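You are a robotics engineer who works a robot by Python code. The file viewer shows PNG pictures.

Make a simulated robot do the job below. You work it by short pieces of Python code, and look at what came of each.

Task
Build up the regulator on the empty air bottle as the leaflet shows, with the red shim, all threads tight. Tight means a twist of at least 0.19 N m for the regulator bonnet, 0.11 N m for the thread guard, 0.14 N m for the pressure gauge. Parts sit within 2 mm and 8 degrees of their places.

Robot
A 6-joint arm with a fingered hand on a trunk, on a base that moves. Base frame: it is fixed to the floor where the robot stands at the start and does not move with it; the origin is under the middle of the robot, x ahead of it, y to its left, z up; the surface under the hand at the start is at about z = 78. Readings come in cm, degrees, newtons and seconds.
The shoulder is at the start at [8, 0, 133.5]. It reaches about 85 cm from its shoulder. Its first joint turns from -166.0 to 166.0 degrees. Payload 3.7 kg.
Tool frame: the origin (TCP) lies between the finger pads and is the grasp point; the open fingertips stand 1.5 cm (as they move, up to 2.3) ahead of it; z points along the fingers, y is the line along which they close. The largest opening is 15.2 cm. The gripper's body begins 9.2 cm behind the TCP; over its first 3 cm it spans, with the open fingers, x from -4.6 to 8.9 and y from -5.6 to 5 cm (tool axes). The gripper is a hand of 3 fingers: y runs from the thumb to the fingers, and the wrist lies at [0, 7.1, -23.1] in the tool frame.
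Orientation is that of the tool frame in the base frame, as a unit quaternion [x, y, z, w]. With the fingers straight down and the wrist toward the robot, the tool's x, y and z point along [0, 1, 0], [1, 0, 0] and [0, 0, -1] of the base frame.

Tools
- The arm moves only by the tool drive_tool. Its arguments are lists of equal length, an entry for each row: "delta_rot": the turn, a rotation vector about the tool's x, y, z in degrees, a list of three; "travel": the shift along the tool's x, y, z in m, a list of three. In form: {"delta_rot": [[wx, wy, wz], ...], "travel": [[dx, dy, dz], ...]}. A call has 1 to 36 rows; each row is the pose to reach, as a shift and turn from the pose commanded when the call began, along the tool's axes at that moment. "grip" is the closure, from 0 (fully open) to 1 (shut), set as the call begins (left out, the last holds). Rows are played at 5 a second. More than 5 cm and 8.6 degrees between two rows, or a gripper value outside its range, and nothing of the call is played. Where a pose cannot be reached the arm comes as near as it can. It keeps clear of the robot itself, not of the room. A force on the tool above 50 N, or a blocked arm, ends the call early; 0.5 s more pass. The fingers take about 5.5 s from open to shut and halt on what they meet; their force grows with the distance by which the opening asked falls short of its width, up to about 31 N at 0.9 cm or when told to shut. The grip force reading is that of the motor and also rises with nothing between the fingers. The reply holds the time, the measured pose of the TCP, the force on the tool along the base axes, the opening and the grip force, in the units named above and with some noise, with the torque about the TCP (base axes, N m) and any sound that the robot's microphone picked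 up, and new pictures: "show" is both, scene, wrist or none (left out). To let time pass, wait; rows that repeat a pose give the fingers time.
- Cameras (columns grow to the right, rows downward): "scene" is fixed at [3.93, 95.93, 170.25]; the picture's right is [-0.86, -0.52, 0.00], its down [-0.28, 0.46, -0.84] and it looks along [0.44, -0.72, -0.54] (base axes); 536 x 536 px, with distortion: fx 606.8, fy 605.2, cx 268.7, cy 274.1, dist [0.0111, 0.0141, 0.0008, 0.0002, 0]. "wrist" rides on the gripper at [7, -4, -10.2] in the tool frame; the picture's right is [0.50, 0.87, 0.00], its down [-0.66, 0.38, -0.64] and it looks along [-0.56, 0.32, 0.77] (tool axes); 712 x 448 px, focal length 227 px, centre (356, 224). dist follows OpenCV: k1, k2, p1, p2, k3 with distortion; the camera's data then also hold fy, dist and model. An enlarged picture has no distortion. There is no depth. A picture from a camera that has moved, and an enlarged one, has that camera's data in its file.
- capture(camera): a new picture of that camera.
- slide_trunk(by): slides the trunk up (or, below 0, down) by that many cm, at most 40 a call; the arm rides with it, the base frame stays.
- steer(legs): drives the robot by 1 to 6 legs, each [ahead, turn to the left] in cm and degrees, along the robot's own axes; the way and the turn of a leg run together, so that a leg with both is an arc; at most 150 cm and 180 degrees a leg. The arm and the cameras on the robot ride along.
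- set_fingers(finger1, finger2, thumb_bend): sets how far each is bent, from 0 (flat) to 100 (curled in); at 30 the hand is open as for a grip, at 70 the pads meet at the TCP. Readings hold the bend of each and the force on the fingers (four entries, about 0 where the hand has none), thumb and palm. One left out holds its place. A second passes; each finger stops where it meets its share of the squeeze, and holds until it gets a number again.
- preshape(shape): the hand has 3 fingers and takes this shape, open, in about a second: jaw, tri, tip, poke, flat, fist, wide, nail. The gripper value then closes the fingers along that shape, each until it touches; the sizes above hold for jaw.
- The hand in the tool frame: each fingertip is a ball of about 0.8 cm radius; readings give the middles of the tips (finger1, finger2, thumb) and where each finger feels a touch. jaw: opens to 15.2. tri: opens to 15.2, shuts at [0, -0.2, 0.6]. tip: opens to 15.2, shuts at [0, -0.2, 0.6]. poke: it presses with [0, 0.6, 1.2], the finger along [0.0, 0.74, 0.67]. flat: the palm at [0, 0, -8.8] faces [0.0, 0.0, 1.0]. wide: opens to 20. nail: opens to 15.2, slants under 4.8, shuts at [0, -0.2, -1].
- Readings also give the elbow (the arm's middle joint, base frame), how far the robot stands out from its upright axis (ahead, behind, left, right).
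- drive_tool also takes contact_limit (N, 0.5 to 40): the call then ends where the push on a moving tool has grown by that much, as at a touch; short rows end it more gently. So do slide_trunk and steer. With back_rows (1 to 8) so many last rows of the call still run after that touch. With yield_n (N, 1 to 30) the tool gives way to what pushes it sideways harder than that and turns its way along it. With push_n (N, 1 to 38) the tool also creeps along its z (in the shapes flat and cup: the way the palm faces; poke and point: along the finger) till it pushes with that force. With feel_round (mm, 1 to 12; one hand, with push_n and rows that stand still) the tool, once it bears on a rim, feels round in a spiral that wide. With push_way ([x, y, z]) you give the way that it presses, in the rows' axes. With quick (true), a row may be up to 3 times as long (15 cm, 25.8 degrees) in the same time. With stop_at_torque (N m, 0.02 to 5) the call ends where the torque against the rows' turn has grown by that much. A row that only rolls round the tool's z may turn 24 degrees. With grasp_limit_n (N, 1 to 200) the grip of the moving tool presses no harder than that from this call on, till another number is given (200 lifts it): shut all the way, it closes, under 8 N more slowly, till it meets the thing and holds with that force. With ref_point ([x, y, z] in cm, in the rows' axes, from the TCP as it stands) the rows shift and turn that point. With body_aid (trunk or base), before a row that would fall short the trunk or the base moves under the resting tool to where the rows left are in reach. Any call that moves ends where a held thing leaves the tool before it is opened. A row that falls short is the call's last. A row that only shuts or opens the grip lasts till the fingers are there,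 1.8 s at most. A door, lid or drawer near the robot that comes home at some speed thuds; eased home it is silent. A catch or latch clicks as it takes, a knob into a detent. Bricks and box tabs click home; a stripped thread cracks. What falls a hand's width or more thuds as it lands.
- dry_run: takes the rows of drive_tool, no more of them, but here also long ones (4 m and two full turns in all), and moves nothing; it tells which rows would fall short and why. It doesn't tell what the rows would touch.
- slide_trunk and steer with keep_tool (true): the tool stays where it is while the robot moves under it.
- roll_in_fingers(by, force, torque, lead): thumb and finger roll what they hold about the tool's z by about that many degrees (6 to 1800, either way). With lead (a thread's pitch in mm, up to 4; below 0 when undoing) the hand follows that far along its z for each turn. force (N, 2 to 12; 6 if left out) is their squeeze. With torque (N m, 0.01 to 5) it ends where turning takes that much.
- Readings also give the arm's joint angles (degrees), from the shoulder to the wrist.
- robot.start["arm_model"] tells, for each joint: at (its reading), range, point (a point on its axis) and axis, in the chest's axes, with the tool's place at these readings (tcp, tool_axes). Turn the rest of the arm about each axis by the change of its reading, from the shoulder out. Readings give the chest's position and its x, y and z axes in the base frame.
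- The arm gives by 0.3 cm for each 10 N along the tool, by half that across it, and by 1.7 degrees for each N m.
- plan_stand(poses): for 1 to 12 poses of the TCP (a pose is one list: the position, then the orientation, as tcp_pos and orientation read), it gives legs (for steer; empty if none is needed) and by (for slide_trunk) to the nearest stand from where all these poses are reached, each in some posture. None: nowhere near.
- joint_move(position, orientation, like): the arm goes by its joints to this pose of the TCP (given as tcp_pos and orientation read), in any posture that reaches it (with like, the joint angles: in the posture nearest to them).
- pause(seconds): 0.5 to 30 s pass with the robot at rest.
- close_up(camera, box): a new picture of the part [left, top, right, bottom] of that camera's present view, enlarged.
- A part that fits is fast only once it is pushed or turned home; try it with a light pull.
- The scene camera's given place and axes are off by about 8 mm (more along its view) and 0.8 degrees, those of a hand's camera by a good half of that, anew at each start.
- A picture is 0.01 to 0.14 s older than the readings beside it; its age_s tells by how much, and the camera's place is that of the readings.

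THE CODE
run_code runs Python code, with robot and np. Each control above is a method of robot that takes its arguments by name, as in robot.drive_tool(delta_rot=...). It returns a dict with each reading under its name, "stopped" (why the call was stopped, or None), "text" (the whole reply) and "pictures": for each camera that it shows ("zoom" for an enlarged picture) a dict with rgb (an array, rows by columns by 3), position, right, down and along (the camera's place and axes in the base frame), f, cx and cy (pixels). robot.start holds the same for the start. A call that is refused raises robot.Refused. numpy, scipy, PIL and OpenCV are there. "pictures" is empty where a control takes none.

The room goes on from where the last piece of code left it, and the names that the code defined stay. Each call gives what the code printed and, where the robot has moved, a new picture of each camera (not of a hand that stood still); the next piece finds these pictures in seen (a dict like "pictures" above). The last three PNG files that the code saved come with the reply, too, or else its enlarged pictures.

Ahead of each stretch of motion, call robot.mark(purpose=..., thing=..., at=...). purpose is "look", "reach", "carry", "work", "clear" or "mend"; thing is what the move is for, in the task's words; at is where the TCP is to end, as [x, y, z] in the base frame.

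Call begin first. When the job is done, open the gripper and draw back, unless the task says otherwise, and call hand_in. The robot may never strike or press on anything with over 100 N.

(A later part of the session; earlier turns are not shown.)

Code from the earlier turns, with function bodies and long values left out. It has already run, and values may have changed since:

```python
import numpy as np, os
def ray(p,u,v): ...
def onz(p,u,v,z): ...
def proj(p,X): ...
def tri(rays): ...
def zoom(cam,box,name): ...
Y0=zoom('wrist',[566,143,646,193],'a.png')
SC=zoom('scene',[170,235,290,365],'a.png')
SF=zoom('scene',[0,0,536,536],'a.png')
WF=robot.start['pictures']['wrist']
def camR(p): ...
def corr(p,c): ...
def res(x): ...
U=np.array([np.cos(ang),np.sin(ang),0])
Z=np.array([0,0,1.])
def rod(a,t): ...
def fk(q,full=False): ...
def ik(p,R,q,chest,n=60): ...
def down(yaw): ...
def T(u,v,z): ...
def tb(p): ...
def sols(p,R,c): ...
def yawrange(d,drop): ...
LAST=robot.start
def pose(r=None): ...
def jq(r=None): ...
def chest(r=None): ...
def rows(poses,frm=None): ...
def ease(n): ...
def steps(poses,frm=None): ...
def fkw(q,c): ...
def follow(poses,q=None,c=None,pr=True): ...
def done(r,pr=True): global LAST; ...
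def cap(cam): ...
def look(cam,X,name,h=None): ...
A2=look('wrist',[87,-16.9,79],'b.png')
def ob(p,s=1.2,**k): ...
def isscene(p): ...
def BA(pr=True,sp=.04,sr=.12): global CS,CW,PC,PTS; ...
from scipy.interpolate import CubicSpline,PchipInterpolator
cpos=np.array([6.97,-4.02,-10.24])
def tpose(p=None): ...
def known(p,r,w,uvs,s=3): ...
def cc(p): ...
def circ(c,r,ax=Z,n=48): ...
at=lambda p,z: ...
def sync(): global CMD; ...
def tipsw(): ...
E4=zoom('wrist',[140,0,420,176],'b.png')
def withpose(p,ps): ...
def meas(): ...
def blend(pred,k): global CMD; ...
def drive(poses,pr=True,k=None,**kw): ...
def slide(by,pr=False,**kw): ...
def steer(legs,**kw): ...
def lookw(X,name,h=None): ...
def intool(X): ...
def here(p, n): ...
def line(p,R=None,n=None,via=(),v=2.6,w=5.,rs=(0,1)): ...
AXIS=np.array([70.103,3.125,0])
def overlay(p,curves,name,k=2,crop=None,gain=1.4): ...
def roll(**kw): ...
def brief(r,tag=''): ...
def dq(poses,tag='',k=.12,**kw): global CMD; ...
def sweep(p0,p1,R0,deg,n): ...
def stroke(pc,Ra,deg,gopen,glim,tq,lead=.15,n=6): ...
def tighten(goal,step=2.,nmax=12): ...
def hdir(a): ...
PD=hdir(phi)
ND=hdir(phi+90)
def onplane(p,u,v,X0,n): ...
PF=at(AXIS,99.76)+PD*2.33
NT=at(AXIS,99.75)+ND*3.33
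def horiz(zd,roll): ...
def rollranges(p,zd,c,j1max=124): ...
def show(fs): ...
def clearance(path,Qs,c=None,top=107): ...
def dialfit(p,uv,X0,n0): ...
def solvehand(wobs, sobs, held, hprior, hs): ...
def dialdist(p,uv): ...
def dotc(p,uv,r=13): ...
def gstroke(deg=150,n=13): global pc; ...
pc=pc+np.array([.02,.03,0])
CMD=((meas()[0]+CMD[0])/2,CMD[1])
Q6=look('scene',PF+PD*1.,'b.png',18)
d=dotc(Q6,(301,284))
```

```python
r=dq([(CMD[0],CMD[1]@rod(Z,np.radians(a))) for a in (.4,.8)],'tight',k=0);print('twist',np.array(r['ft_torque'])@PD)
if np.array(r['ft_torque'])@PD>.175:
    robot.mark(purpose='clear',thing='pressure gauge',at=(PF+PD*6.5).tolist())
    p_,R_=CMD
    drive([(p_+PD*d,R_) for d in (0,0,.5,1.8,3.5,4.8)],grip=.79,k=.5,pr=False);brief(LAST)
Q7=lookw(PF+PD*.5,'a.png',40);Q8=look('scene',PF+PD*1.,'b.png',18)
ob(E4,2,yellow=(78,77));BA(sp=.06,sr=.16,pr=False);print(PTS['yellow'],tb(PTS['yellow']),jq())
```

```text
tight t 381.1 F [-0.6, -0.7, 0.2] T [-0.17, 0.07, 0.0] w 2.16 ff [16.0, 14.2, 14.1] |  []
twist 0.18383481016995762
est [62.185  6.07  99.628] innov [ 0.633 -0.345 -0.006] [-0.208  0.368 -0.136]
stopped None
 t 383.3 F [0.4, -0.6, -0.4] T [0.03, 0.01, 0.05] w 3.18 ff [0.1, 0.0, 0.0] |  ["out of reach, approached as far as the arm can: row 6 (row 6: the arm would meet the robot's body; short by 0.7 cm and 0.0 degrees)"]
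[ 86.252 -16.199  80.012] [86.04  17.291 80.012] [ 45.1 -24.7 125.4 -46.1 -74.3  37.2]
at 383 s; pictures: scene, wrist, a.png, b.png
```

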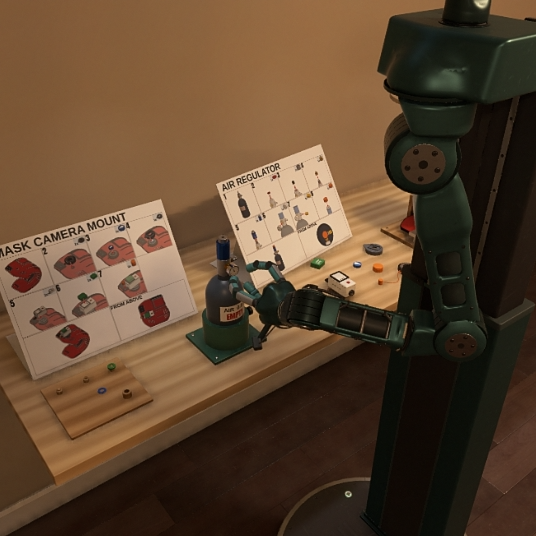

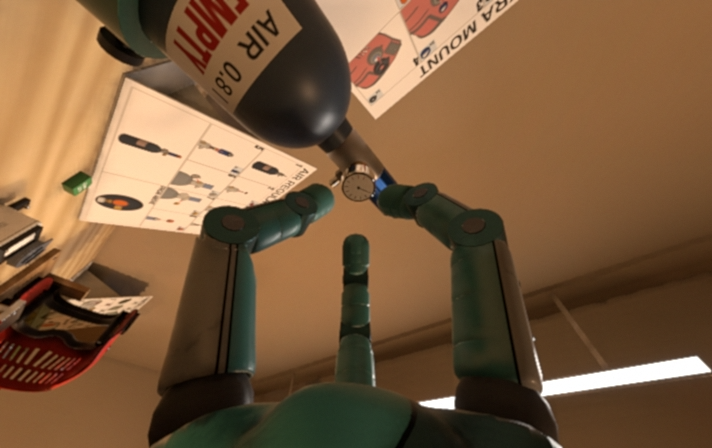

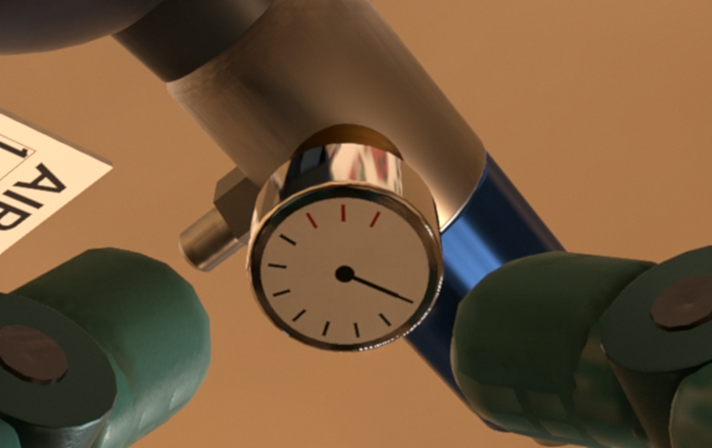

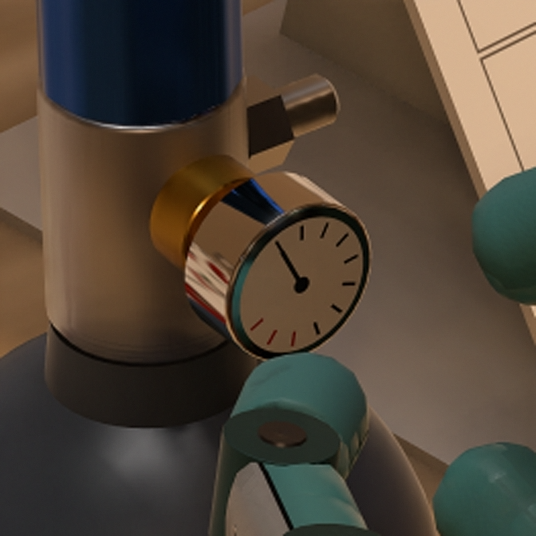

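```python
CMD=meas()
print(robot.dry_run(travel=[[0,0,0.001]],delta_rot=[[0,0,0]])['text'],np.round(tipsw(),1))
def spheres(p,R,q,c,ro=0):
    Rc=rod(Z,np.radians(c[3]));pt=fk(q[:6],True)[3]@Rc.T+np.array(c[:3])
    S=[(p+R@cpos,2.3),(p+R@np.array([5,-2.9,-11.5]),1.5),(p+R@np.array([0,0,-11.8]),5.1),(p+R@np.array([0,2.6,-17.7]),4),(pt[4],5.5),(pt[2],6.5),((pt[3]+pt[4])/2,5.5),(pt[3],6)]
    for a in (30,150,270):
        for r_,z_,s in ((2.3+ro,.6,.95),(4.6+ro,-.8,1.3),(6+ro,-4,1.4),(4.8+ro,-6.5,1.2)): S.append((p+R@np.array([r_*np.cos(np.radians(a)),r_*np.sin(np.radians(a)),z_]),s))
    return S
def dseg(X,a,b):
    t=np.clip((X-a)@(b-a)/((b-a)@(b-a)),0,1);return np.linalg.norm(X-a-t*(b-a))
def dbottle(X):
    return min(dseg(X,at(AXIS,78),at(AXIS,83))-6.5,dseg(X,at(AXIS,78),at(AXIS,91.5))-4.4,dseg(X,at(AXIS,90),at(AXIS,105.8))-1.6,dseg(X,PF,PF+PD*1.1)-1.4,dseg(X,NT,NT-ND)-.5)
def dleaf(X,which):
    u,v,z=tb(X);a=np.array([77.5,78]);b=np.array([91.9,104.6]);t=np.clip((np.array([u,z])-a)@(b-a)/((b-a)@(b-a)),0,1);d=np.linalg.norm([u,z]-a-t*(b-a))
    dv=max(v-(10.9+1.5*t),-32-v,0) if which=='A' else max(28.2-v,v-71,0);return np.hypot(d,dv)
def clearance(path,Qs,c=None,ro=0):
    c=c or chest();out=[]
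    for (p,R),q in zip(path,Qs):
        S=spheres(p,R,q,c,ro);out.append([min(f(X)-r for X,r in S) for f in (dbottle,lambda X:X[2]-78.1,lambda X:dleaf(X,'A'),lambda X:dleaf(X,'M'))])
    return np.array(out)
c=chest();q0,e=ik(*CMD,jq(),c);print(q0,jq(),e)
q1,e=ik(T(68,14,93),down(190),[100,20,90,25,-70,140],c);print(q1,e)
def jpath(q0,q1,n,bump):
    Qs=[q0+(q1-q0)*s+np.array(bump)*4*s*(1-s) for s in ease(n)];return [fkw(q,c) for q in Qs],np.array(Qs)
for bump in ([0]*6,[10,-8,0,0,0,0],[15,-8,-5,0,0,0]):
    path,Qs=jpath(q0,q1,32,bump);cl=clearance(path,Qs);print(bump,steps(path,CMD),cl.min(0));
    print(np.c_[np.array([tb(p) for p,R in path]),cl][::3].round(1))
c2=list(c[:3]);c2[2]=131.4;c2.append(-22.2);Y=PTS['yellow']
for yaw in (175,185,195,205,215):
  for tilt in (0,5):
    R=rod(U,np.radians(-tilt))@down(yaw);q,e=ik(at(Y,80.2),R,[0,40,50,25,-60,140],c2);print(yaw,tilt,q.round(),round(e,2),clearance([(at(Y,80.2),R)],[q],c2))
```

```text
every row is in reach
fingertips at the last pose, as now bent (base frame): [[64.1, 7.9, 100.0], [62.6, 4.3, 101.4], [62.9, 5.0, 97.3]] [[ 64.    7.9 100.1]
 [ 62.5   4.2 101.5]
 [ 62.8   5.   97.3]]
[ 45.309 -24.486 125.418 -45.94  -74.447  36.872] [ 45.1 -24.7 125.4 -46.1 -74.3  37.2] 0.0008778464895407896
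[104.057  23.123  93.771  27.681 -87.129 139.873] 6.743778737795412e-05
[0, 0, 0, 0, 0, 0] (np.float64(1.197076327665261), np.float64(7.234936895418713)) [-3.293  8.241 11.814 14.205]
[[56.  28.6 99.4  1.7 13.1 30.8 26.5]
 [57.3 27.2 98.3 -0.  13.1 29.2 25.1]
 [58.8 25.1 96.7 -1.6 11.7 26.7 23.2]
 [60.3 22.7 94.7 -1.6 10.4 23.8 21.1]
 [61.7 20.3 92.5  0.2  9.4 21.  19. ]
 [62.8 18.4 90.6 -3.3  8.5 18.1 17.1]
 [63.9 17.  89.4 -1.1  8.3 16.1 15.7]
 [65.  16.  89.2 -1.1  8.9 14.8 14.6]
 [66.2 15.3 90.   1.6 10.  13.3 14.2]
 [67.1 14.7 91.3  4.8 11.5 12.  14.6]
 [67.8 14.1 92.7  7.3 13.  11.8 15.4]]
[10, -8, 0, 0, 0, 0] (np.float64(1.854566788319269), np.float64(7.612883872314818)) [ 1.25   2.984 11.824 15.586]
[[55.9 28.1 99.2  1.7 12.9 30.6 26.6]
 [56.4 24.6 97.2  1.4 12.1 28.4 25.7]
 [56.4 20.1 94.4  3.3  9.6 25.7 25.3]
 [55.9 15.8 91.2  5.3  7.1 23.7 25.2]
 [55.1 12.4 88.1  2.9  5.  22.3 23.6]
 [55.  10.7 85.6  2.3  3.3 21.1 21.3]
 [56.1 10.3 84.4  4.3  3.1 18.9 20. ]
 [58.7 10.9 84.8  4.6  4.4 15.8 19.3]
 [61.9 11.9 86.8  5.1  6.7 13.6 17.5]
 [65.1 13.  89.7  5.9  9.8 12.5 16.3]
 [67.5 13.8 92.3  7.5 12.7 11.9 15.7]]
[15, -8, -5, 0, 0, 0] (np.float64(2.2590155094805224), np.float64(7.865855674258726)) [ 1.311  0.151 11.824 15.586]
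[[55.9 27.9 99.   1.6 12.7 30.4 26.5]
 [56.3 23.7 96.3  1.8 11.2 27.7 25.5]
 [55.9 18.3 92.6  4.2  8.  24.8 25. ]
 [54.6 13.2 88.7  5.2  4.8 23.2 25.8]
 [53.   9.5 85.2  3.9  2.2 22.2 23.6]
 [52.3  7.8 82.7  4.5  0.4 21.2 22. ]
 [53.6  7.7 81.8  6.8  0.3 17.8 21.3]
 [56.6  8.7 82.8  6.9  2.2 15.2 21.1]
 [60.7 10.3 85.4  7.   5.2 13.4 18.7]
 [64.6 12.  89.   6.7  9.1 12.4 17. ]
 [67.4 13.6 92.2  7.6 12.5 11.9 15.8]]
175 0 [ -3.  37.  54.  11. -52. 162.] 0.0 [[5.761 0.55  0.543 5.453]]
175 5 [ -6.  38.  53.   4. -52. 165.] 0.0 [[4.568 0.416 1.566 4.818]]
185 0 [ -2.  38.  52.  20. -54. 149.] 0.0 [[6.46  0.55  0.543 5.842]]
185 5 [ -4.  38.  52.  13. -54. 151.] 0.0 [[5.255 0.443 1.566 4.818]]
195 0 [ -1.  40.  48.  27. -57. 135.] 0.0 [[7.163 0.55  0.543 5.842]]
195 5 [ -3.  40.  49.  20. -57. 138.] 0.0 [[5.951 0.432 1.566 4.818]]
205 0 [  0.  43.  43.  33. -61. 123.] 0.0 [[7.916 0.55  0.543 5.842]]
205 5 [ -2.  42.  44.  26. -60. 126.] 0.0 [[6.696 0.406 1.566 4.818]]
215 0 [  1.  46.  36.  37. -64. 110.] 0.0 [[8.812 0.55  0.514 5.842]]
215 5 [ -1.  46.  38.  31. -64. 114.] 0.0 [[7.567 0.384 1.566 4.818]]
at 383 s; pictures: scene, wrist
```

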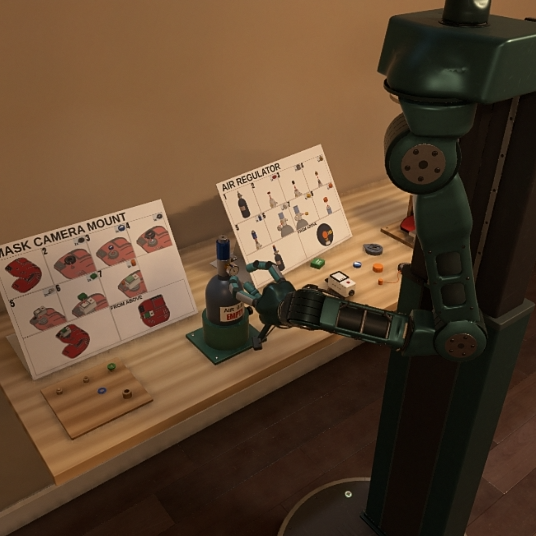

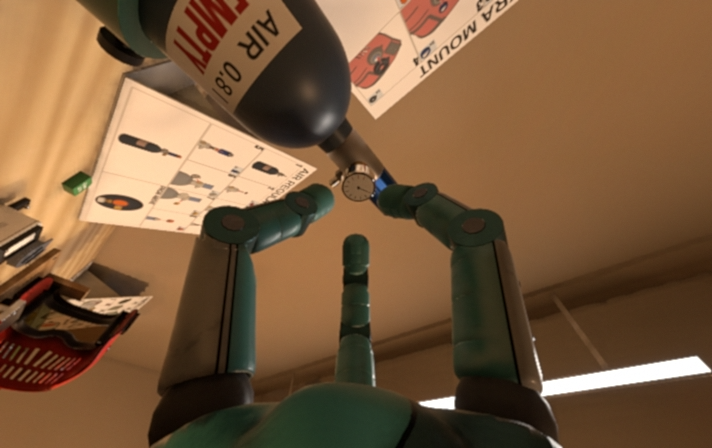

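```python
def mixpath(p1,q1,via,n,bump=[0]*6,c=None,rs=(0,1)):
    c=c or chest();q0,e=ik(*CMD,jq(),c)
    P_=[p for p,R in line(p1,n=n,via=via)]
    S=np.clip((ease(n)-rs[0])/(rs[1]-rs[0]),0,1)
    return [(p,fkw(q0+(q1-q0)*s+np.array(bump)*4*s*(1-s),c)[1]) for p,s in zip(P_,S)]
path=mixpath(T(68,14,93),q1,[T(56.3,22,98.5),T(58.5,14,95.5)],32,[10,-8,0,0,0,0]);o=follow(path);print(steps(path,CMD))
print(np.c_[o.round(0),np.array([tb(p) for p,R in path]).round(0),clearance(path,o).round(1)][::2])
print(robot.dry_run(**rows(path,CMD))['text'])
```

```text
jmin [  44.6  -23.9   93.8  -45.4 -106.3   38.6    0. ] jmax [104.1  23.1 126.9  27.7 -76.5 139.9   0. ] end [104.1  23.1  93.8  27.7 -87.1 139.9   0. ]
(np.float64(1.184227177759157), np.float64(7.612883872314818))
[[  45.   -24.   126.   -45.   -76.    39.     0.    56.    29.   100.
     2.    13.3   31.1   26.9]
 [  45.   -22.   126.   -44.   -82.    43.     0.    56.    28.   100.
     1.4   13.9   30.9   27. ]
 [  45.   -19.   127.   -41.   -87.    49.     0.    56.    26.    99.
     1.2   14.3   30.6   27. ]
 [  47.   -16.   127.   -38.   -93.    56.     0.    56.    25.    99.
     0.9   14.3   29.9   27.1]
 [  51.   -12.   127.   -34.   -98.    64.     0.    56.    23.    99.
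     1.2   14.4   29.1   26.9]
 [  56.    -8.   126.   -29.  -102.    72.     0.    56.    21.    98.
     2.4   14.6   28.    26.4]
 [  63.    -3.   125.   -23.  -105.    80.     0.    57.    19.    98.
     0.9   14.7   26.5   25.7]
 [  70.     1.   123.   -17.  -106.    89.     0.    58.    17.    97.
    -1.8   14.4   24.9   24.2]
 [  78.     4.   121.   -10.  -106.    98.     0.    58.    15.    96.
    -0.1   14.2   23.6   22.4]
 [  84.     7.   119.    -3.  -106.   107.     0.    59.    14.    95.
     2.7   14.1   22.3   21.7]
 [  90.    10.   117.     4.  -104.   115.     0.    59.    13.    95.
     4.    14.2   20.5   21.4]
 [  95.    14.   112.    10.  -102.   123.     0.    61.    13.    94.
     4.5   14.    18.3   20.6]
 [  98.    17.   108.    16.   -98.   129.     0.    63.    13.    94.
     5.4   13.8   16.3   19.1]
 [ 101.    19.   103.    20.   -94.   134.     0.    65.    13.    94.
     6.3   13.6   14.6   17.8]
 [ 103.    21.    98.    24.   -91.   137.     0.    66.    13.    93.
     7.1   13.5   13.2   16.7]
 [ 104.    23.    95.    27.   -88.   139.     0.    68.    14.    93.
     7.7   13.4   12.2   15.9]]
every row is in reach
fingertips at the last pose, as now bent (base frame): [[67.5, -14.7, 92.4], [66.8, -10.6, 92.4], [70.7, -12.0, 92.4]]
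at 383 s; pictures: scene, wrist
```

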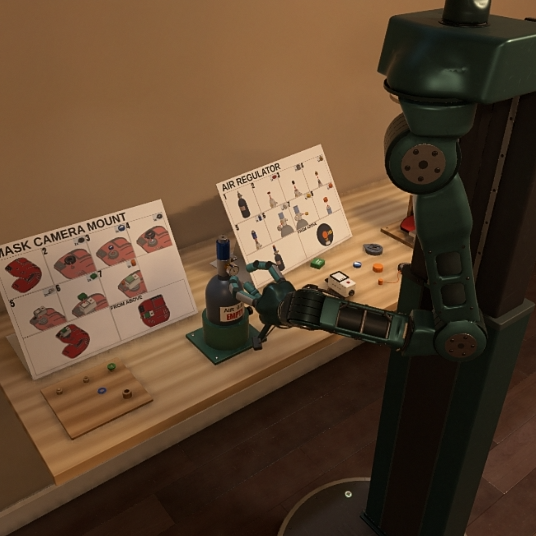

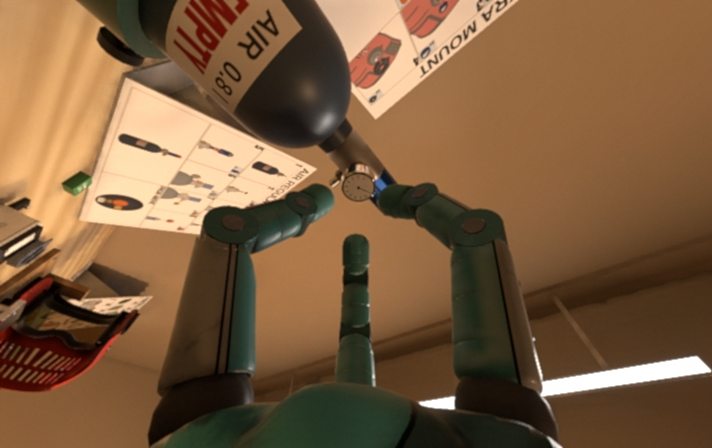

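```python
cands=[]
for v1,v2,rs,bump in [((55.6,22,98),(56,11,95),(0,1),[10,-8,0,0,0,0]),((55.3,22,98),(55,10,94),(0,1),[15,-8,0,0,0,0]),((55.5,22,98),(56,10,95),(.1,1),[15,-8,0,0,0,0]),((55.,22,98),(55,11,94),(0,1),[25,-8,0,0,0,0]),((55.,22,98),(55,11,94),(0,1),[25,-8,0,0,0,-15])]:
    path=mixpath(T(68,14,93),q1,[T(*v1),T(*v2)],34,bump,rs=rs);o=follow(path,pr=False);cl=clearance(path,o)
    t=robot.dry_run(**rows(path,CMD))['text'];cands.append(path)
    print(np.round(steps(path,CMD),1),o[:,-1].max().round(2),o[:,4].min().round(),cl[:22,0].round(1),cl.min(0).round(1),t[:130])
```

```text
[1.5 7.2] 0.01 -105.0 [ 2.   1.7  1.5  1.4  1.4  1.5  1.2  1.2  1.6  2.4  2.8  3.7  2.3  0.8
 -0.1  0.5  1.9  2.6  3.6  4.7  5.9  6.8] [-0.1 13.2 11.8 15.6] every row is in reach
fingertips at the last pose, as now bent (base frame): [[67.5, -14.7, 92.4], [66.8, -10.6, 92.4], [70.7, -12
[1.6 7.3] 0.0 -103.0 [2.  1.7 1.5 1.4 1.5 1.5 1.3 1.4 2.1 2.7 3.2 3.5 1.8 0.6 0.5 1.6 2.7 3.6
 4.8 5.9 7.  7.3] [ 0.5 12.4 11.8 15.6] every row is in reach
fingertips at the last pose, as now bent (base frame): [[67.5, -14.7, 92.4], [66.8, -10.6, 92.4], [70.7, -12
[1.6 8.4] 0.01 -105.0 [2.1 1.9 1.8 1.8 2.  2.1 2.3 2.  2.  2.5 3.2 3.7 4.3 2.5 1.2 1.  2.1 2.7
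 3.6 4.7 5.9 6.7] [ 1.  12.4 11.8 15.6] would fall short: row 2, 3, 4, 5, 6 (row 2: the arm would meet the robot's body; short by 0.6 cm and 0.0 degrees; another posture 
[1.5 7.7] 0.0 -106.0 [ 2.   1.7  1.6  1.5  1.6  1.4  1.2  1.4  2.   2.3  2.9  2.2  0.2 -1.2
 -0.7  1.   1.6  3.1  4.6  5.6  6.1  6.1] [-1.2 12.3 11.8 15.6] every row is in reach
fingertips at the last pose, as now bent (base frame): [[67.5, -14.7, 92.4], [66.8, -10.6, 92.4], [70.7, -12
[1.5 7.1] 0.0 -105.0 [2.  1.8 1.6 1.5 1.6 1.6 1.3 1.4 1.8 2.4 2.6 3.5 3.  1.5 0.6 0.7 1.7 2.4
 3.  3.9 5.  6.1] [ 0.6 12.  11.8 15.6] every row is in reach
fingertips at the last pose, as now bent (base frame): [[67.5, -14.7, 92.4], [66.8, -10.6, 92.4], [70.7, -12
at 383 s; pictures: scene, wrist
```

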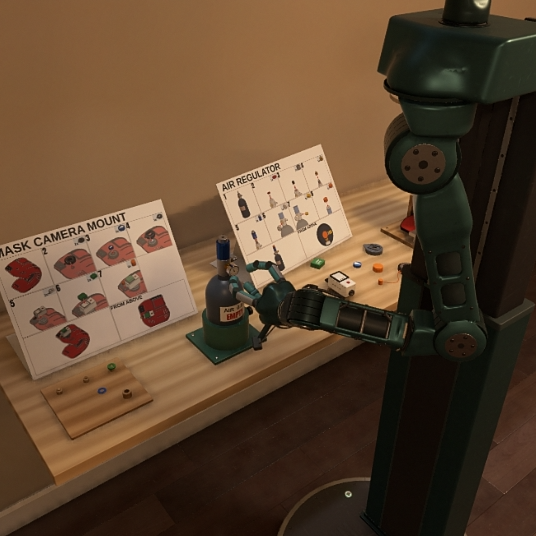

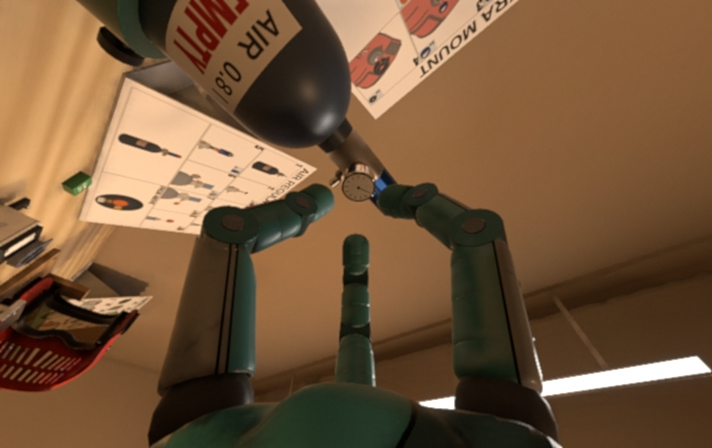

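```python
f=PchipInterpolator([0,.15,.42,.7,1],[CMD[0],T(55.2,23.3,98.5),T(53.5,13,95),T(58,12,93.5),T(68,14,93)])
path=[(f(s),R) for s,(p,R) in zip(ease(34),cands[0])];o=follow(path);cl=clearance(path,o);print(steps(path,CMD),cl[:,0].round(1))
t=robot.dry_run(**rows(path,CMD))['text'];print(t)
if t.startswith('every') and cl[9:,0].min()>3 and cl[:,0].min()>1:
    robot.mark(purpose='reach',thing='yellow fill nipple cap',at=at(PTS['yellow'],80.1).tolist())
    drive(path,grip=.81,k=.7)
    Y1=lookw(PTS['yellow'],'a.png',38);YW1=withpose(cap('wrist'),CMD)
```

```text
jmin [  45.2  -24.1   93.8  -45.4 -103.    38.4    0. ] jmax [104.1  23.1 129.8  27.7 -76.  139.9   0. ] end [104.1  23.1  93.8  27.7 -87.1 139.9   0. ]
(np.float64(1.7215363689121463), np.float64(7.16494502441369)) [2.  1.7 1.6 1.5 1.8 1.7 1.8 2.3 3.3 4.3 5.4 5.5 4.6 3.7 3.  2.5 2.5 2.7
 2.7 3.3 4.4 5.1 5.  5.  5.1 5.3 5.6 5.9 6.3 6.7 7.  7.4 7.7 7.5]
every row is in reach
fingertips at the last pose, as now bent (base frame): [[67.5, -14.7, 92.4], [66.8, -10.6, 92.4], [70.7, -12.0, 92.4]]
at 383 s; pictures: scene, wrist
```

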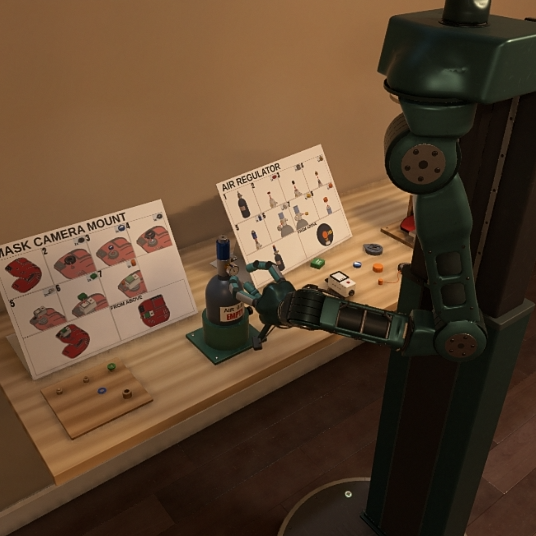

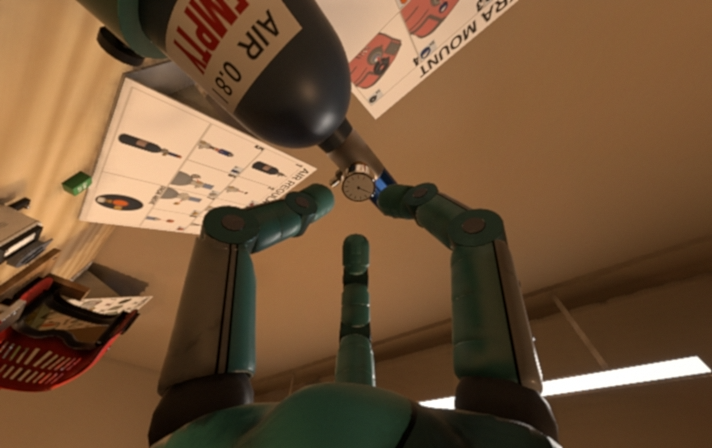

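```python
f=PchipInterpolator([0,.15,.42,.7,1],[CMD[0],T(55.2,23.3,98.5),T(53.0,12.3,95),T(57.5,11.7,93.5),T(68,14,93)])
path=[(f(s),R) for s,(p,R) in zip(ease(34),cands[0])];o=follow(path);cl=clearance(path,o);print(steps(path,CMD),cl[:,0].round(1))
t=robot.dry_run(**rows(path,CMD))['text'];print(t)
if t.startswith('every') and cl[9:,0].min()>3 and cl[:,0].min()>1:
    robot.mark(purpose='reach',thing='yellow fill nipple cap',at=at(PTS['yellow'],80.1).tolist())
    drive(path,grip=.81,k=.7)
    Y1=lookw(PTS['yellow'],'a.png',38);YW1=withpose(cap('wrist'),CMD)
    q=jq()
    for hd in range(68,-23,-15):
        c2=chest();c2[3]=hd;q,e=ik(*CMD,q,c2);print(hd,q.round(),round(e,2),clearance([CMD],[q],c2))
```

```text
jmin [  45.2  -24.1   93.8  -45.4 -103.1   38.4    0. ] jmax [104.1  23.1 130.6  27.7 -76.  139.9   0. ] end [104.1  23.1  93.8  27.7 -87.1 139.9   0. ]
(np.float64(1.8703322699157425), np.float64(7.16494502441369)) [2.  1.7 1.5 1.5 1.7 1.7 1.8 2.3 3.5 4.5 5.8 5.8 5.1 4.4 3.8 3.3 3.3 3.5
 3.3 3.8 4.7 5.6 5.4 5.4 5.4 5.5 5.7 6.  6.3 6.7 7.  7.4 7.7 7.5]
every row is in reach
fingertips at the last pose, as now bent (base frame): [[67.5, -14.7, 92.4], [66.8, -10.6, 92.4], [70.7, -12.0, 92.4]]
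t: 390.4
tcp_pos: [68.34, -12.42, 93.15]
orientation: [0.765, -0.644, 0.0, -0.001]
force: [0.1, -0.2, -0.8]
ft_torque: [0.03, 0.0, -0.04]
width: 2.94
grip_force: 0.1
shape: tip
bend: [63.0, 62.0, 62.0]
finger forces: [0.1, 0.0, 0.1, 0.1, 0.0, 0.0]
fingertips: [[1.94, 1.07, 0.57], [-2.05, 1.19, 0.6], [-0.02, -2.25, 0.55]]
joint angles: [104.2, 22.9, 0.0, 94.3, 27.9, -87.2, 139.9]
elbow: [41.11, 1.05, 107.36]
joints allow a turn about the tool's z of: [30.0, -60.0]
robot x, y, heading: [25.17, 3.54, 67.8]
chest position: [24.84, 3.43, 137.34]
est [ 68.328 -12.445  93.104] innov [0.049 0.069 0.148] [-0.011 -0.251 -0.085]
stopped None
68 [104.  23.  94.  28. -87. 140.] 0.0 [[ 7.462 13.452 11.875 15.583]]
53 [ 90.  20.  99.  28. -89. 141.] 0.0 [[ 7.462 13.452 11.875 15.583]]
38 [ 74.  17. 104.  28. -91. 142.] 0.0 [[ 7.462 13.452 11.875 15.583]]
23 [ 58.  14. 109.  27. -91. 144.] 0.0 [[ 7.462 13.452 11.875 15.583]]
8 [ 41.  11. 112.  26. -92. 146.] 0.0 [[ 7.462 13.452 11.875 15.583]]
-7 [ 22.  10. 115.  24. -91. 148.] 0.0 [[ 7.462 13.452 11.875 15.583]]
-22 [  4.   9. 116.  22. -90. 151.] 0.0 [[ 7.462 13.452 11.875 15.583]]
at 390 s; pictures: scene, wrist, a.png
```

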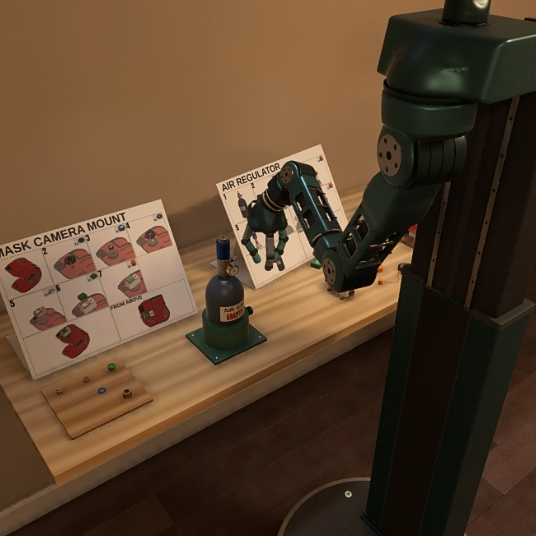

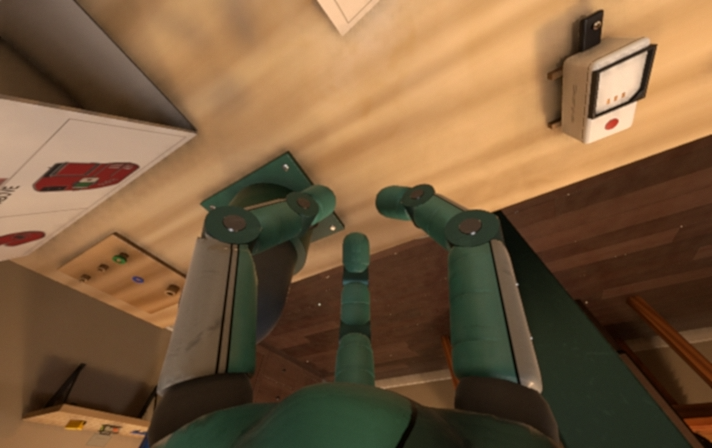

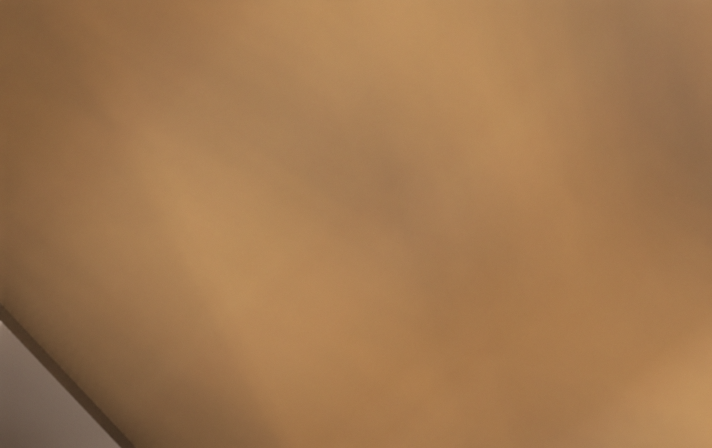

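```python
for n,uv,z in (('legs',(632,300),0),('legs2',(446,338),0),('A',(342,36),78.2),('M',(197,131),78.2)): print(n,tb(onz(cc(YW1),*uv,z)))
print(tb(np.array(chest()[:3])),LAST['stands out'],proj(cc(YW1),PTS['yellow']))
# left edge of the regulator leaflet: plane from the start wrist picture, ray from the scene picture
o1,d1=ray(cc(WF),1087/2,278/2);_,d2=ray(cc(WF),1424/2,574/2);n=np.cross(d1,d2)
for uv in ((433/2,367/2),(471/2,473/2),(510/2,579/2)):
    print(tb(onplane(SF,*uv,o1,n)))
print(tb(onz(cc(SF),705/2,473/2,78.2)),tb(onz(cc(SC),183,119,78.3)),tb(onz(cc(SC),374,226,78.2)))
for z in (80,):
  overlay(Y0,[circ(PTS['yellow'],.85),circ(at(PTS['yellow'],78.1),.85)],'a.png',k=2);overlay(A2,[circ(PTS['yellow'],.85),circ(at(PTS['yellow'],78.1),.85)],'b.png',k=3,crop=[330,70,520,250])
```

```text
legs [-173.261 -109.677    0.   ]
legs2 [-174.853   40.034    0.   ]
A [76.255 11.259 78.2  ]
M [76.71  29.299 78.2  ]
[ 21.746  12.485 137.34 ] [26.8, 26.8, 30.4, 56.1] [182.291 -82.425]
[ 90.533  13.524 104.904]
[83.743 12.458 91.91 ]
[76.535 11.286 78.444]
[ 82.607 -30.743  78.2  ] [94.875 14.16  78.3  ] [76.509 11.031 78.2  ]
at 390 s; pictures: a.png, b.png
```

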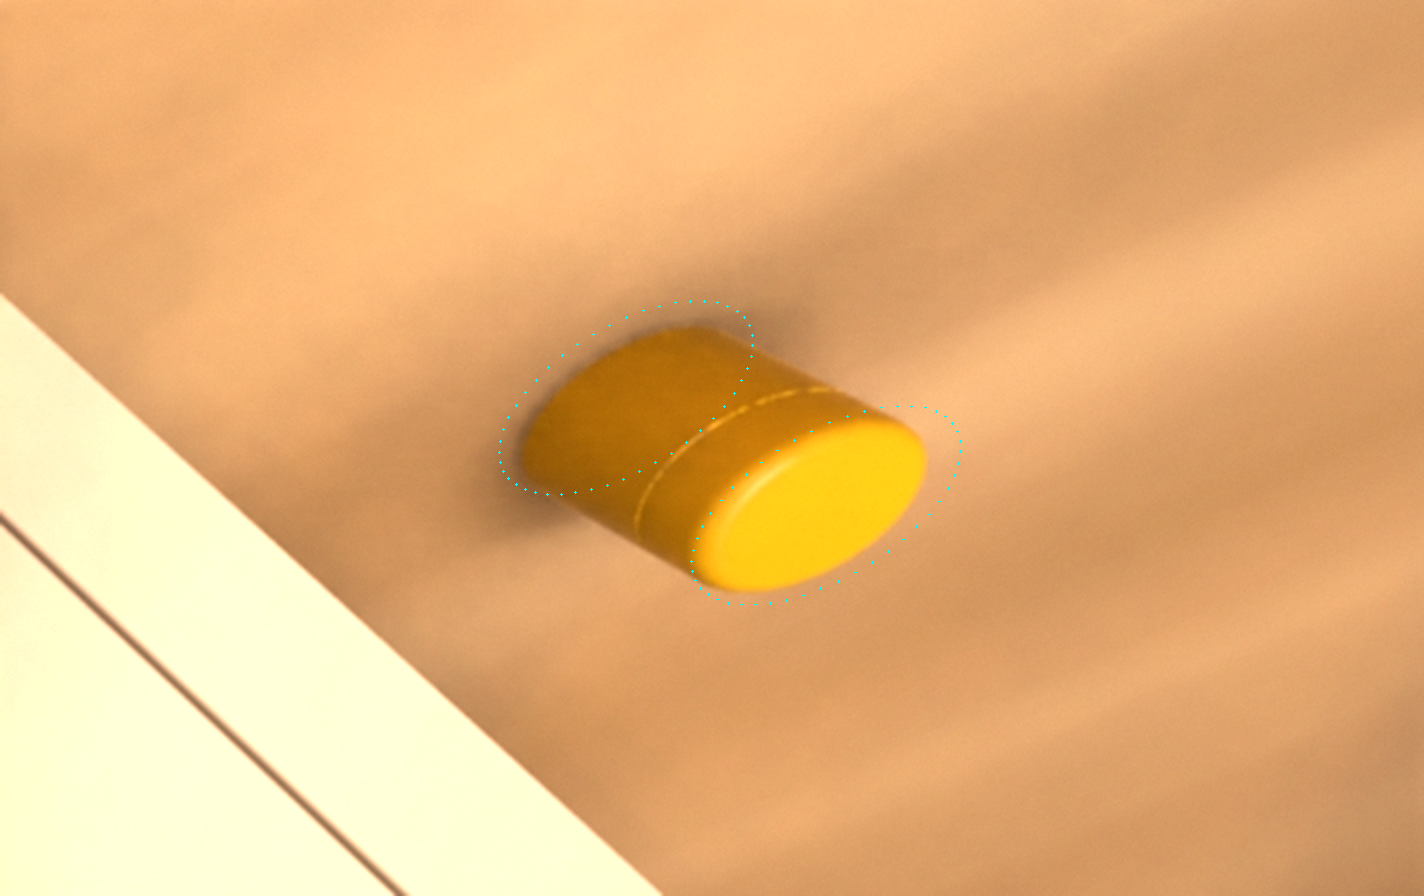

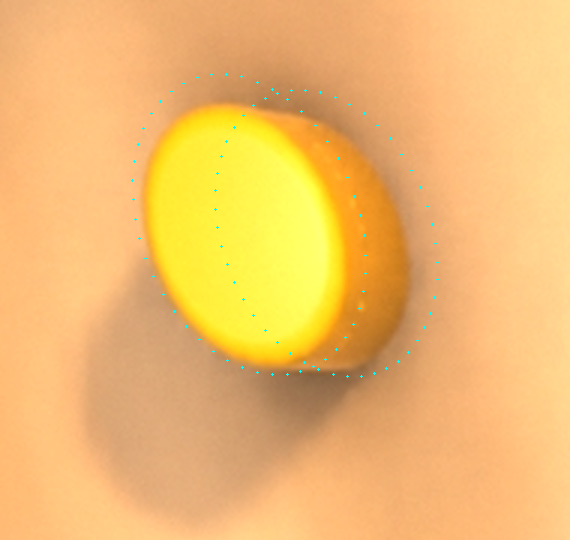

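```python
def dpanel(X,a,b,w):
    e1=b-a;e2=w-e1*(w@e1)/(e1@e1);s=np.clip((X-a)@e1/(e1@e1),0,1);t=np.clip((X-a)@e2/(e2@e2),0,1);return np.linalg.norm(X-a-s*e1-t*e2)
def dleaf(X,which):
    return dpanel(X,T(76.4,11.25,78.2),T(90.5,13.5,104.9),T(6.2,-42,0)) if which=='A' else dpanel(X,T(76.7,29.2,78.2),T(91.5,28.9,104.6),T(.6,42,0))
steer([[0,-86]],keep_tool=True)
Y=PTS['yellow'];c2=chest();c2[2]-=5
for yaw in (180,188,196):
  for tilt in (7,9,11):
    R=rod(U,np.radians(-tilt))@down(yaw);p=at(Y,79.2)-R[:,2]*.57;q,e=ik(p,R,[0,40,50,25,-60,140],c2);print(yaw,tilt,q.round(),round(e,2),clearance([(p,R)],[q],c2),clearance([(p+Z*2.2,R)],[q],c2))
```

```text
t: 403.1
tcp_pos: [68.15, -12.71, 93.12]
orientation: [0.761, -0.648, 0.003, -0.001]
force: [0.2, 0.5, -0.4]
ft_torque: [0.0, 0.04, -0.02]
width: 2.94
grip_force: 0.1
shape: tip
bend: [63.0, 62.0, 62.0]
finger forces: [0.0, 0.1, 0.0, 0.0, 0.0, 0.0]
fingertips: [[1.94, 1.07, 0.57], [-2.05, 1.19, 0.6], [-0.02, -2.25, 0.55]]
joint angles: [8.6, 8.6, 0.0, 115.9, 22.3, -90.1, 150.5]
elbow: [40.05, -3.11, 104.18]
robot x, y, heading: [25.21, 3.06, -18.4]
chest position: [24.82, 3.45, 137.34]
est [ 68.172 -12.786  93.034] innov [-0.156 -0.341 -0.07 ] [-0.27  -0.186 -0.887]
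180 7 [ -2.  39.  48.   7. -50. 158.] 0.0 [[ 4.455 -0.052  1.634  5.274]] [[4.455 2.148 1.211 5.138]]
180 9 [ -3.  39.  48.   4. -49. 160.] 0.0 [[ 3.99  -0.101  2.049  4.857]] [[3.99  2.099 1.638 4.714]]
180 11 [ -4.  39.  47.   1. -49. 161.] 0.01 [[ 3.535 -0.15   2.466  4.446]] [[3.535 2.05  2.043 4.292]]
188 7 [ -1.  40.  47.  14. -51. 147.] 0.0 [[ 5.016 -0.02   1.634  5.274]] [[5.016 2.18  1.211 5.138]]
188 9 [ -2.  40.  46.  11. -51. 148.] 0.0 [[ 4.546 -0.06   2.049  4.857]] [[4.546 2.14  1.638 4.714]]
188 11 [ -3.  40.  46.   8. -51. 150.] 0.0 [[ 4.085 -0.099  2.466  4.446]] [[4.085 2.101 2.066 4.292]]
196 7 [ -0.  41.  44.  20. -54. 136.] 0.01 [[ 5.606 -0.052  1.625  5.274]] [[5.606 2.148 1.211 5.138]]
196 9 [ -1.  41.  44.  17. -53. 137.] 0.0 [[ 5.135 -0.101  2.049  4.857]] [[5.135 2.099 1.638 4.714]]
196 11 [ -2.  41.  43.  14. -53. 139.] 0.0 [[ 4.673 -0.15   2.466  4.446]] [[4.673 2.05  2.066 4.292]]
at 403 s; pictures: scene, wrist
```

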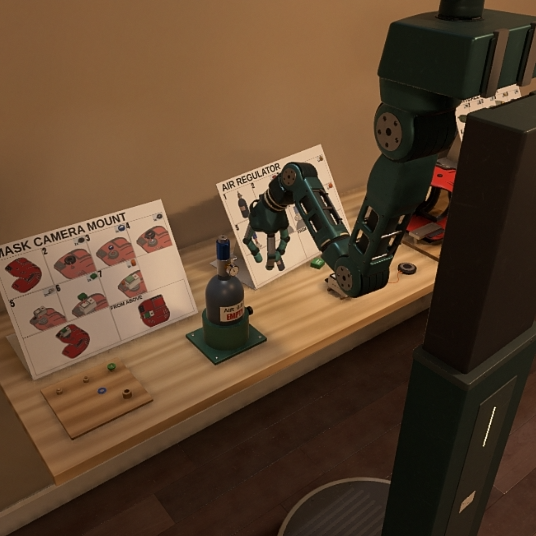

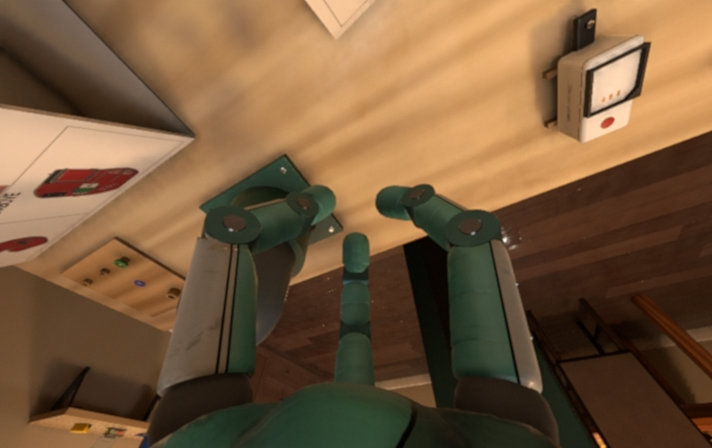

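```python
slide(-5)
RY=rod(U,np.radians(-8))@down(188)
pre=at(Y,79.25)-RY[:,2]*3.1
path=line(pre,RY,via=[T(76,17,84.5)],v=1.5,rs=(0,.8));o=follow(path);cl=clearance(path,o);print(steps(path,CMD));print(np.c_[np.array([tb(p) for p,R in path]),cl].round(1))
t=robot.dry_run(**rows(path,CMD))['text'];print(t)
if t.startswith('every') and cl.min()>1.2:
    drive(path,grip=.83,k=.6)
    Y2=lookw(Y-Z*.7,'a.png',40);Y3=look('scene',CMD[0]+Z*10,'b.png',50)
```

```text
est [ 68.119 -12.779  88.079] innov [-0.132  0.018  0.113] [ 0.08  -0.032 -0.01 ]
stopped None
jmin [ -2.3   9.2  53.6   9.9 -89.1 149.4   0. ] jmax [  8.   38.8 114.4  21.7 -57.4 152.5   0. ] end [ -1.7  38.8  53.6  11.1 -57.4 149.4   0. ]
(np.float64(1.5781005287045777), np.float64(0.8185676750410908))
[[68.4 13.9 87.8  6.4  8.1  8.1 13.9]
 [69.1 14.2 87.4  6.   7.8  7.3 13.2]
 [70.1 14.6 87.   5.6  7.3  6.2 12.2]
 [71.1 15.  86.5  5.2  6.8  5.  11.2]
 [72.3 15.5 85.9  4.9  6.2  3.6 10.1]
 [73.6 16.  85.4  4.6  5.6  2.2  9. ]
 [75.  16.6 84.8  4.5  5.1  0.9  8. ]
 [76.4 17.1 84.4  4.6  4.6 -0.1  7.2]
 [77.8 17.6 84.   5.   4.2 -0.3  6.8]
 [79.3 17.8 83.6  4.7  3.8  0.3  6.5]
 [80.8 17.9 83.2  4.6  3.4 -0.6  5.5]
 [82.2 17.9 82.9  4.8  3.1 -0.6  4.9]
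 [83.5 17.9 82.7  4.8  2.9  0.6  4.6]
 [84.6 17.8 82.5  4.7  2.7  1.3  4.5]
 [85.4 17.8 82.4  4.7  2.6  1.7  4.5]
 [86.  17.7 82.3  4.8  2.5  1.7  4.6]]
every row is in reach
fingertips at the last pose, as now bent (base frame): [[85.5, -18.0, 82.0], [84.9, -14.1, 81.6], [88.6, -15.6, 81.6]]
at 404 s; pictures: scene, wrist
```

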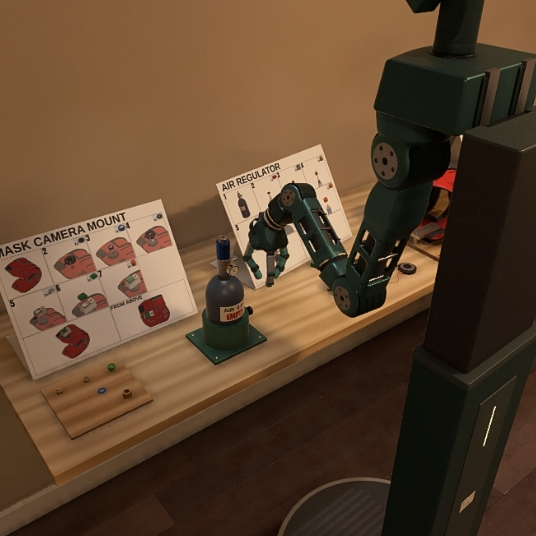

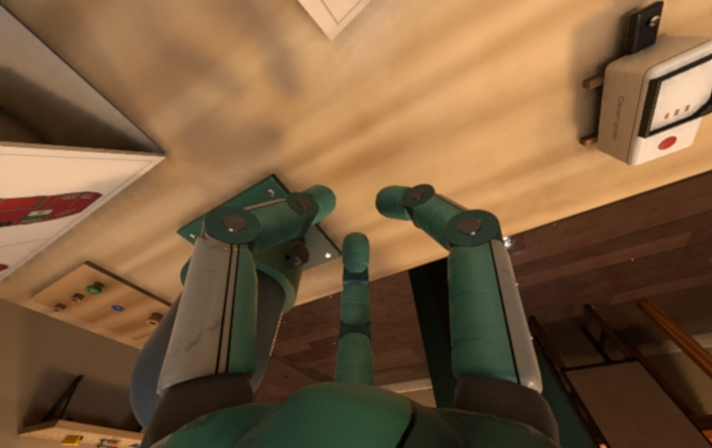

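```python
path=line(pre,RY,via=[T(73.5,18,85.3),T(80.8,20.1,83.2)],v=1.4,rs=(0,.7));o=follow(path);cl=clearance(path,o);print(steps(path,CMD));print(np.c_[np.array([tb(p) for p,R in path]),cl].round(1))
t=robot.dry_run(**rows(path,CMD))['text'];print(t)
if t.startswith('every') and cl.min()>1.:
    drive(path,grip=.83,k=.6)
    Y2=lookw(Y-Z*.7,'a.png',40);Y3=look('scene',CMD[0]+Z*10,'b.png',50)
```

```text
jmin [ -5.2   9.   53.6   7.9 -89.2 149.4   0. ] jmax [  7.7  38.8 114.8  21.6 -57.4 155.4   0. ] end [ -1.7  38.8  53.6  11.1 -57.4 149.4   0. ]
(np.float64(1.6439514642305906), np.float64(0.8322322618123681))
[[68.3 14.1 87.9  6.3  8.2  8.2 13.9]
 [68.8 14.6 87.5  5.6  7.9  7.6 13.1]
 [69.4 15.2 87.2  5.   7.5  6.8 12.1]
 [70.2 16.  86.7  4.2  7.   5.8 10.9]
 [71.2 16.7 86.3  3.6  6.6  4.8  9.6]
 [72.3 17.4 85.8  3.2  6.1  3.8  8.4]
 [73.5 18.  85.3  3.   5.6  2.9  7.2]
 [74.9 18.5 84.8  3.   5.1  2.   6.1]
 [76.4 19.  84.4  3.3  4.6  1.6  5.3]
 [77.9 19.5 83.9  3.6  4.2  1.7  4.9]
 [79.3 19.8 83.6  3.1  3.8  1.8  4.7]
 [80.6 20.1 83.2  3.   3.4  1.4  3.6]
 [81.8 20.1 83.   3.3  3.2  1.2  3.1]
 [82.9 19.7 82.8  3.9  3.   1.2  3. ]
 [84.  19.2 82.6  4.   2.8  1.5  3.2]
 [84.9 18.6 82.5  4.3  2.7  2.   3.7]
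 [85.6 18.1 82.4  4.5  2.6  2.   4.2]
 [86.  17.7 82.3  4.8  2.5  1.7  4.6]]
every row is in reach
fingertips at the last pose, as now bent (base frame): [[85.5, -18.0, 82.0], [84.9, -14.1, 81.6], [88.6, -15.6, 81.6]]
t: 408.4
tcp_pos: [86.43, -15.8, 82.35]
orientation: [0.753, -0.655, 0.022, 0.065]
force: [0.3, 0.3, 0.5]
ft_torque: [-0.01, -0.02, 0.01]
width: 2.55
grip_force: 0.1
shape: tip
bend: [63.0, 63.0, 63.0]
finger forces: [0.1, 0.1, 0.0, 0.1, 0.1, 0.1]
fingertips: [[1.8, 1.14, 0.64], [-1.86, 1.06, 0.58], [0.0, -2.05, 0.72]]
joint angles: [-1.7, 38.6, 0.0, 54.1, 11.2, -57.7, 149.5]
elbow: [55.29, -6.3, 107.85]
joints allow a turn about the tool's z of: [10.0, -40.0]
robot x, y, heading: [25.21, 3.06, -18.4]
chest position: [24.86, 3.54, 132.42]
est [ 86.389 -15.77   82.338] innov [-0.042  0.049  0.03 ] [0.112 0.01  0.06 ]
stopped None
at 408 s; pictures: scene, wrist, a.png, b.png
```

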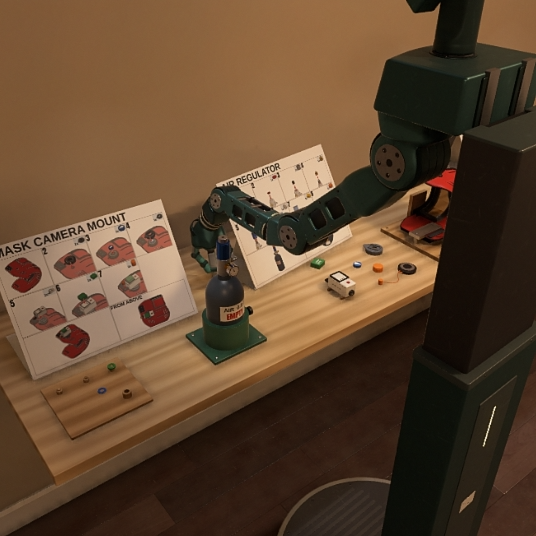

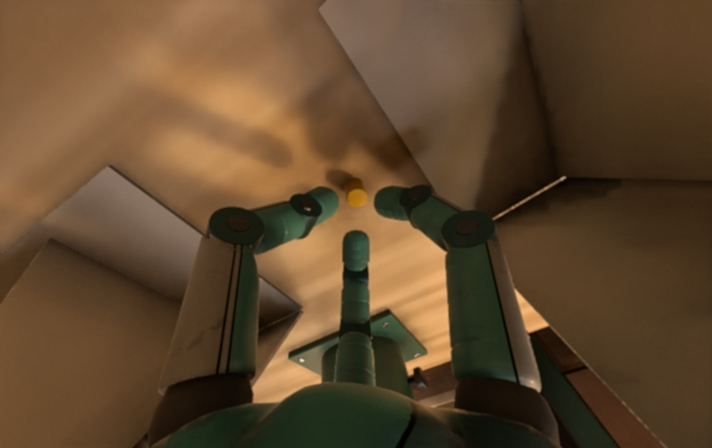

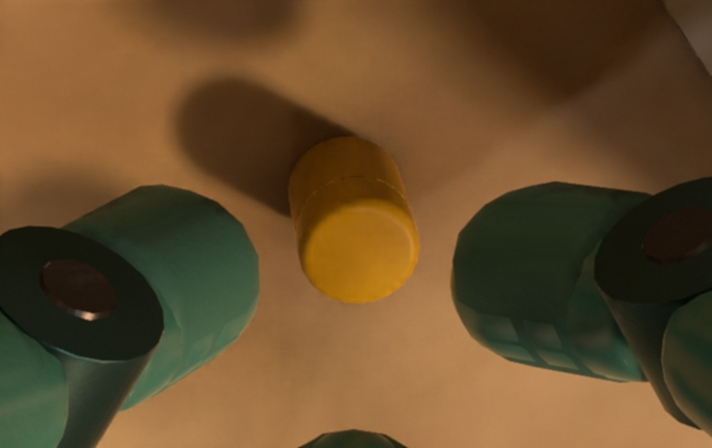

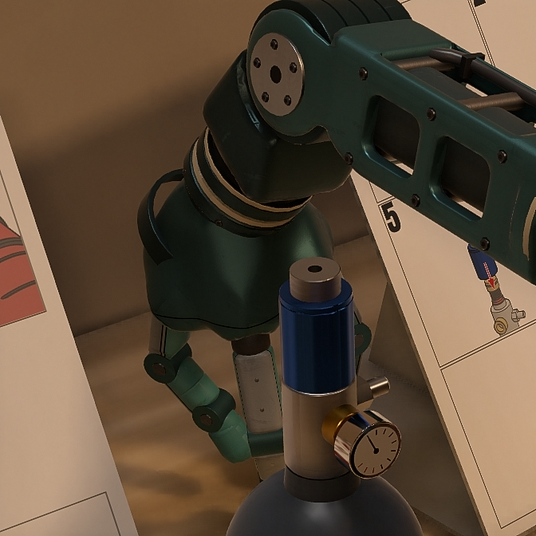

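```python
ob(Y2,1.5,yellow=(360,254));BA(sp=.06,sr=.16,pr=False)
Yt=here(Y2,'yellow');print(Yt,PTS['yellow'],onz(cc(Y2),345,189,78.08),[onz(cc(Y2),360,254,z) for z in (79.5,79.6,79.7,79.8)])
Yb=onz(cc(Y2),345,189,78.08)
overlay(Y2,[circ(Yb,.73),circ(Yb+Z*1.0,.73),circ(Yb+Z*1.45,.73)],'a.png',k=4,crop=[270,120,440,320])
```

```text
[ 86.314 -16.211  79.937] [ 86.301 -16.209  79.944] [ 86.268 -16.179  78.08 ] [array([ 86.121, -16.048,  79.5  ]), array([ 86.165, -16.085,  79.6  ]), array([ 86.21 , -16.123,  79.7  ]), array([ 86.254, -16.16 ,  79.8  ])]
at 408 s; pictures: a.png
```

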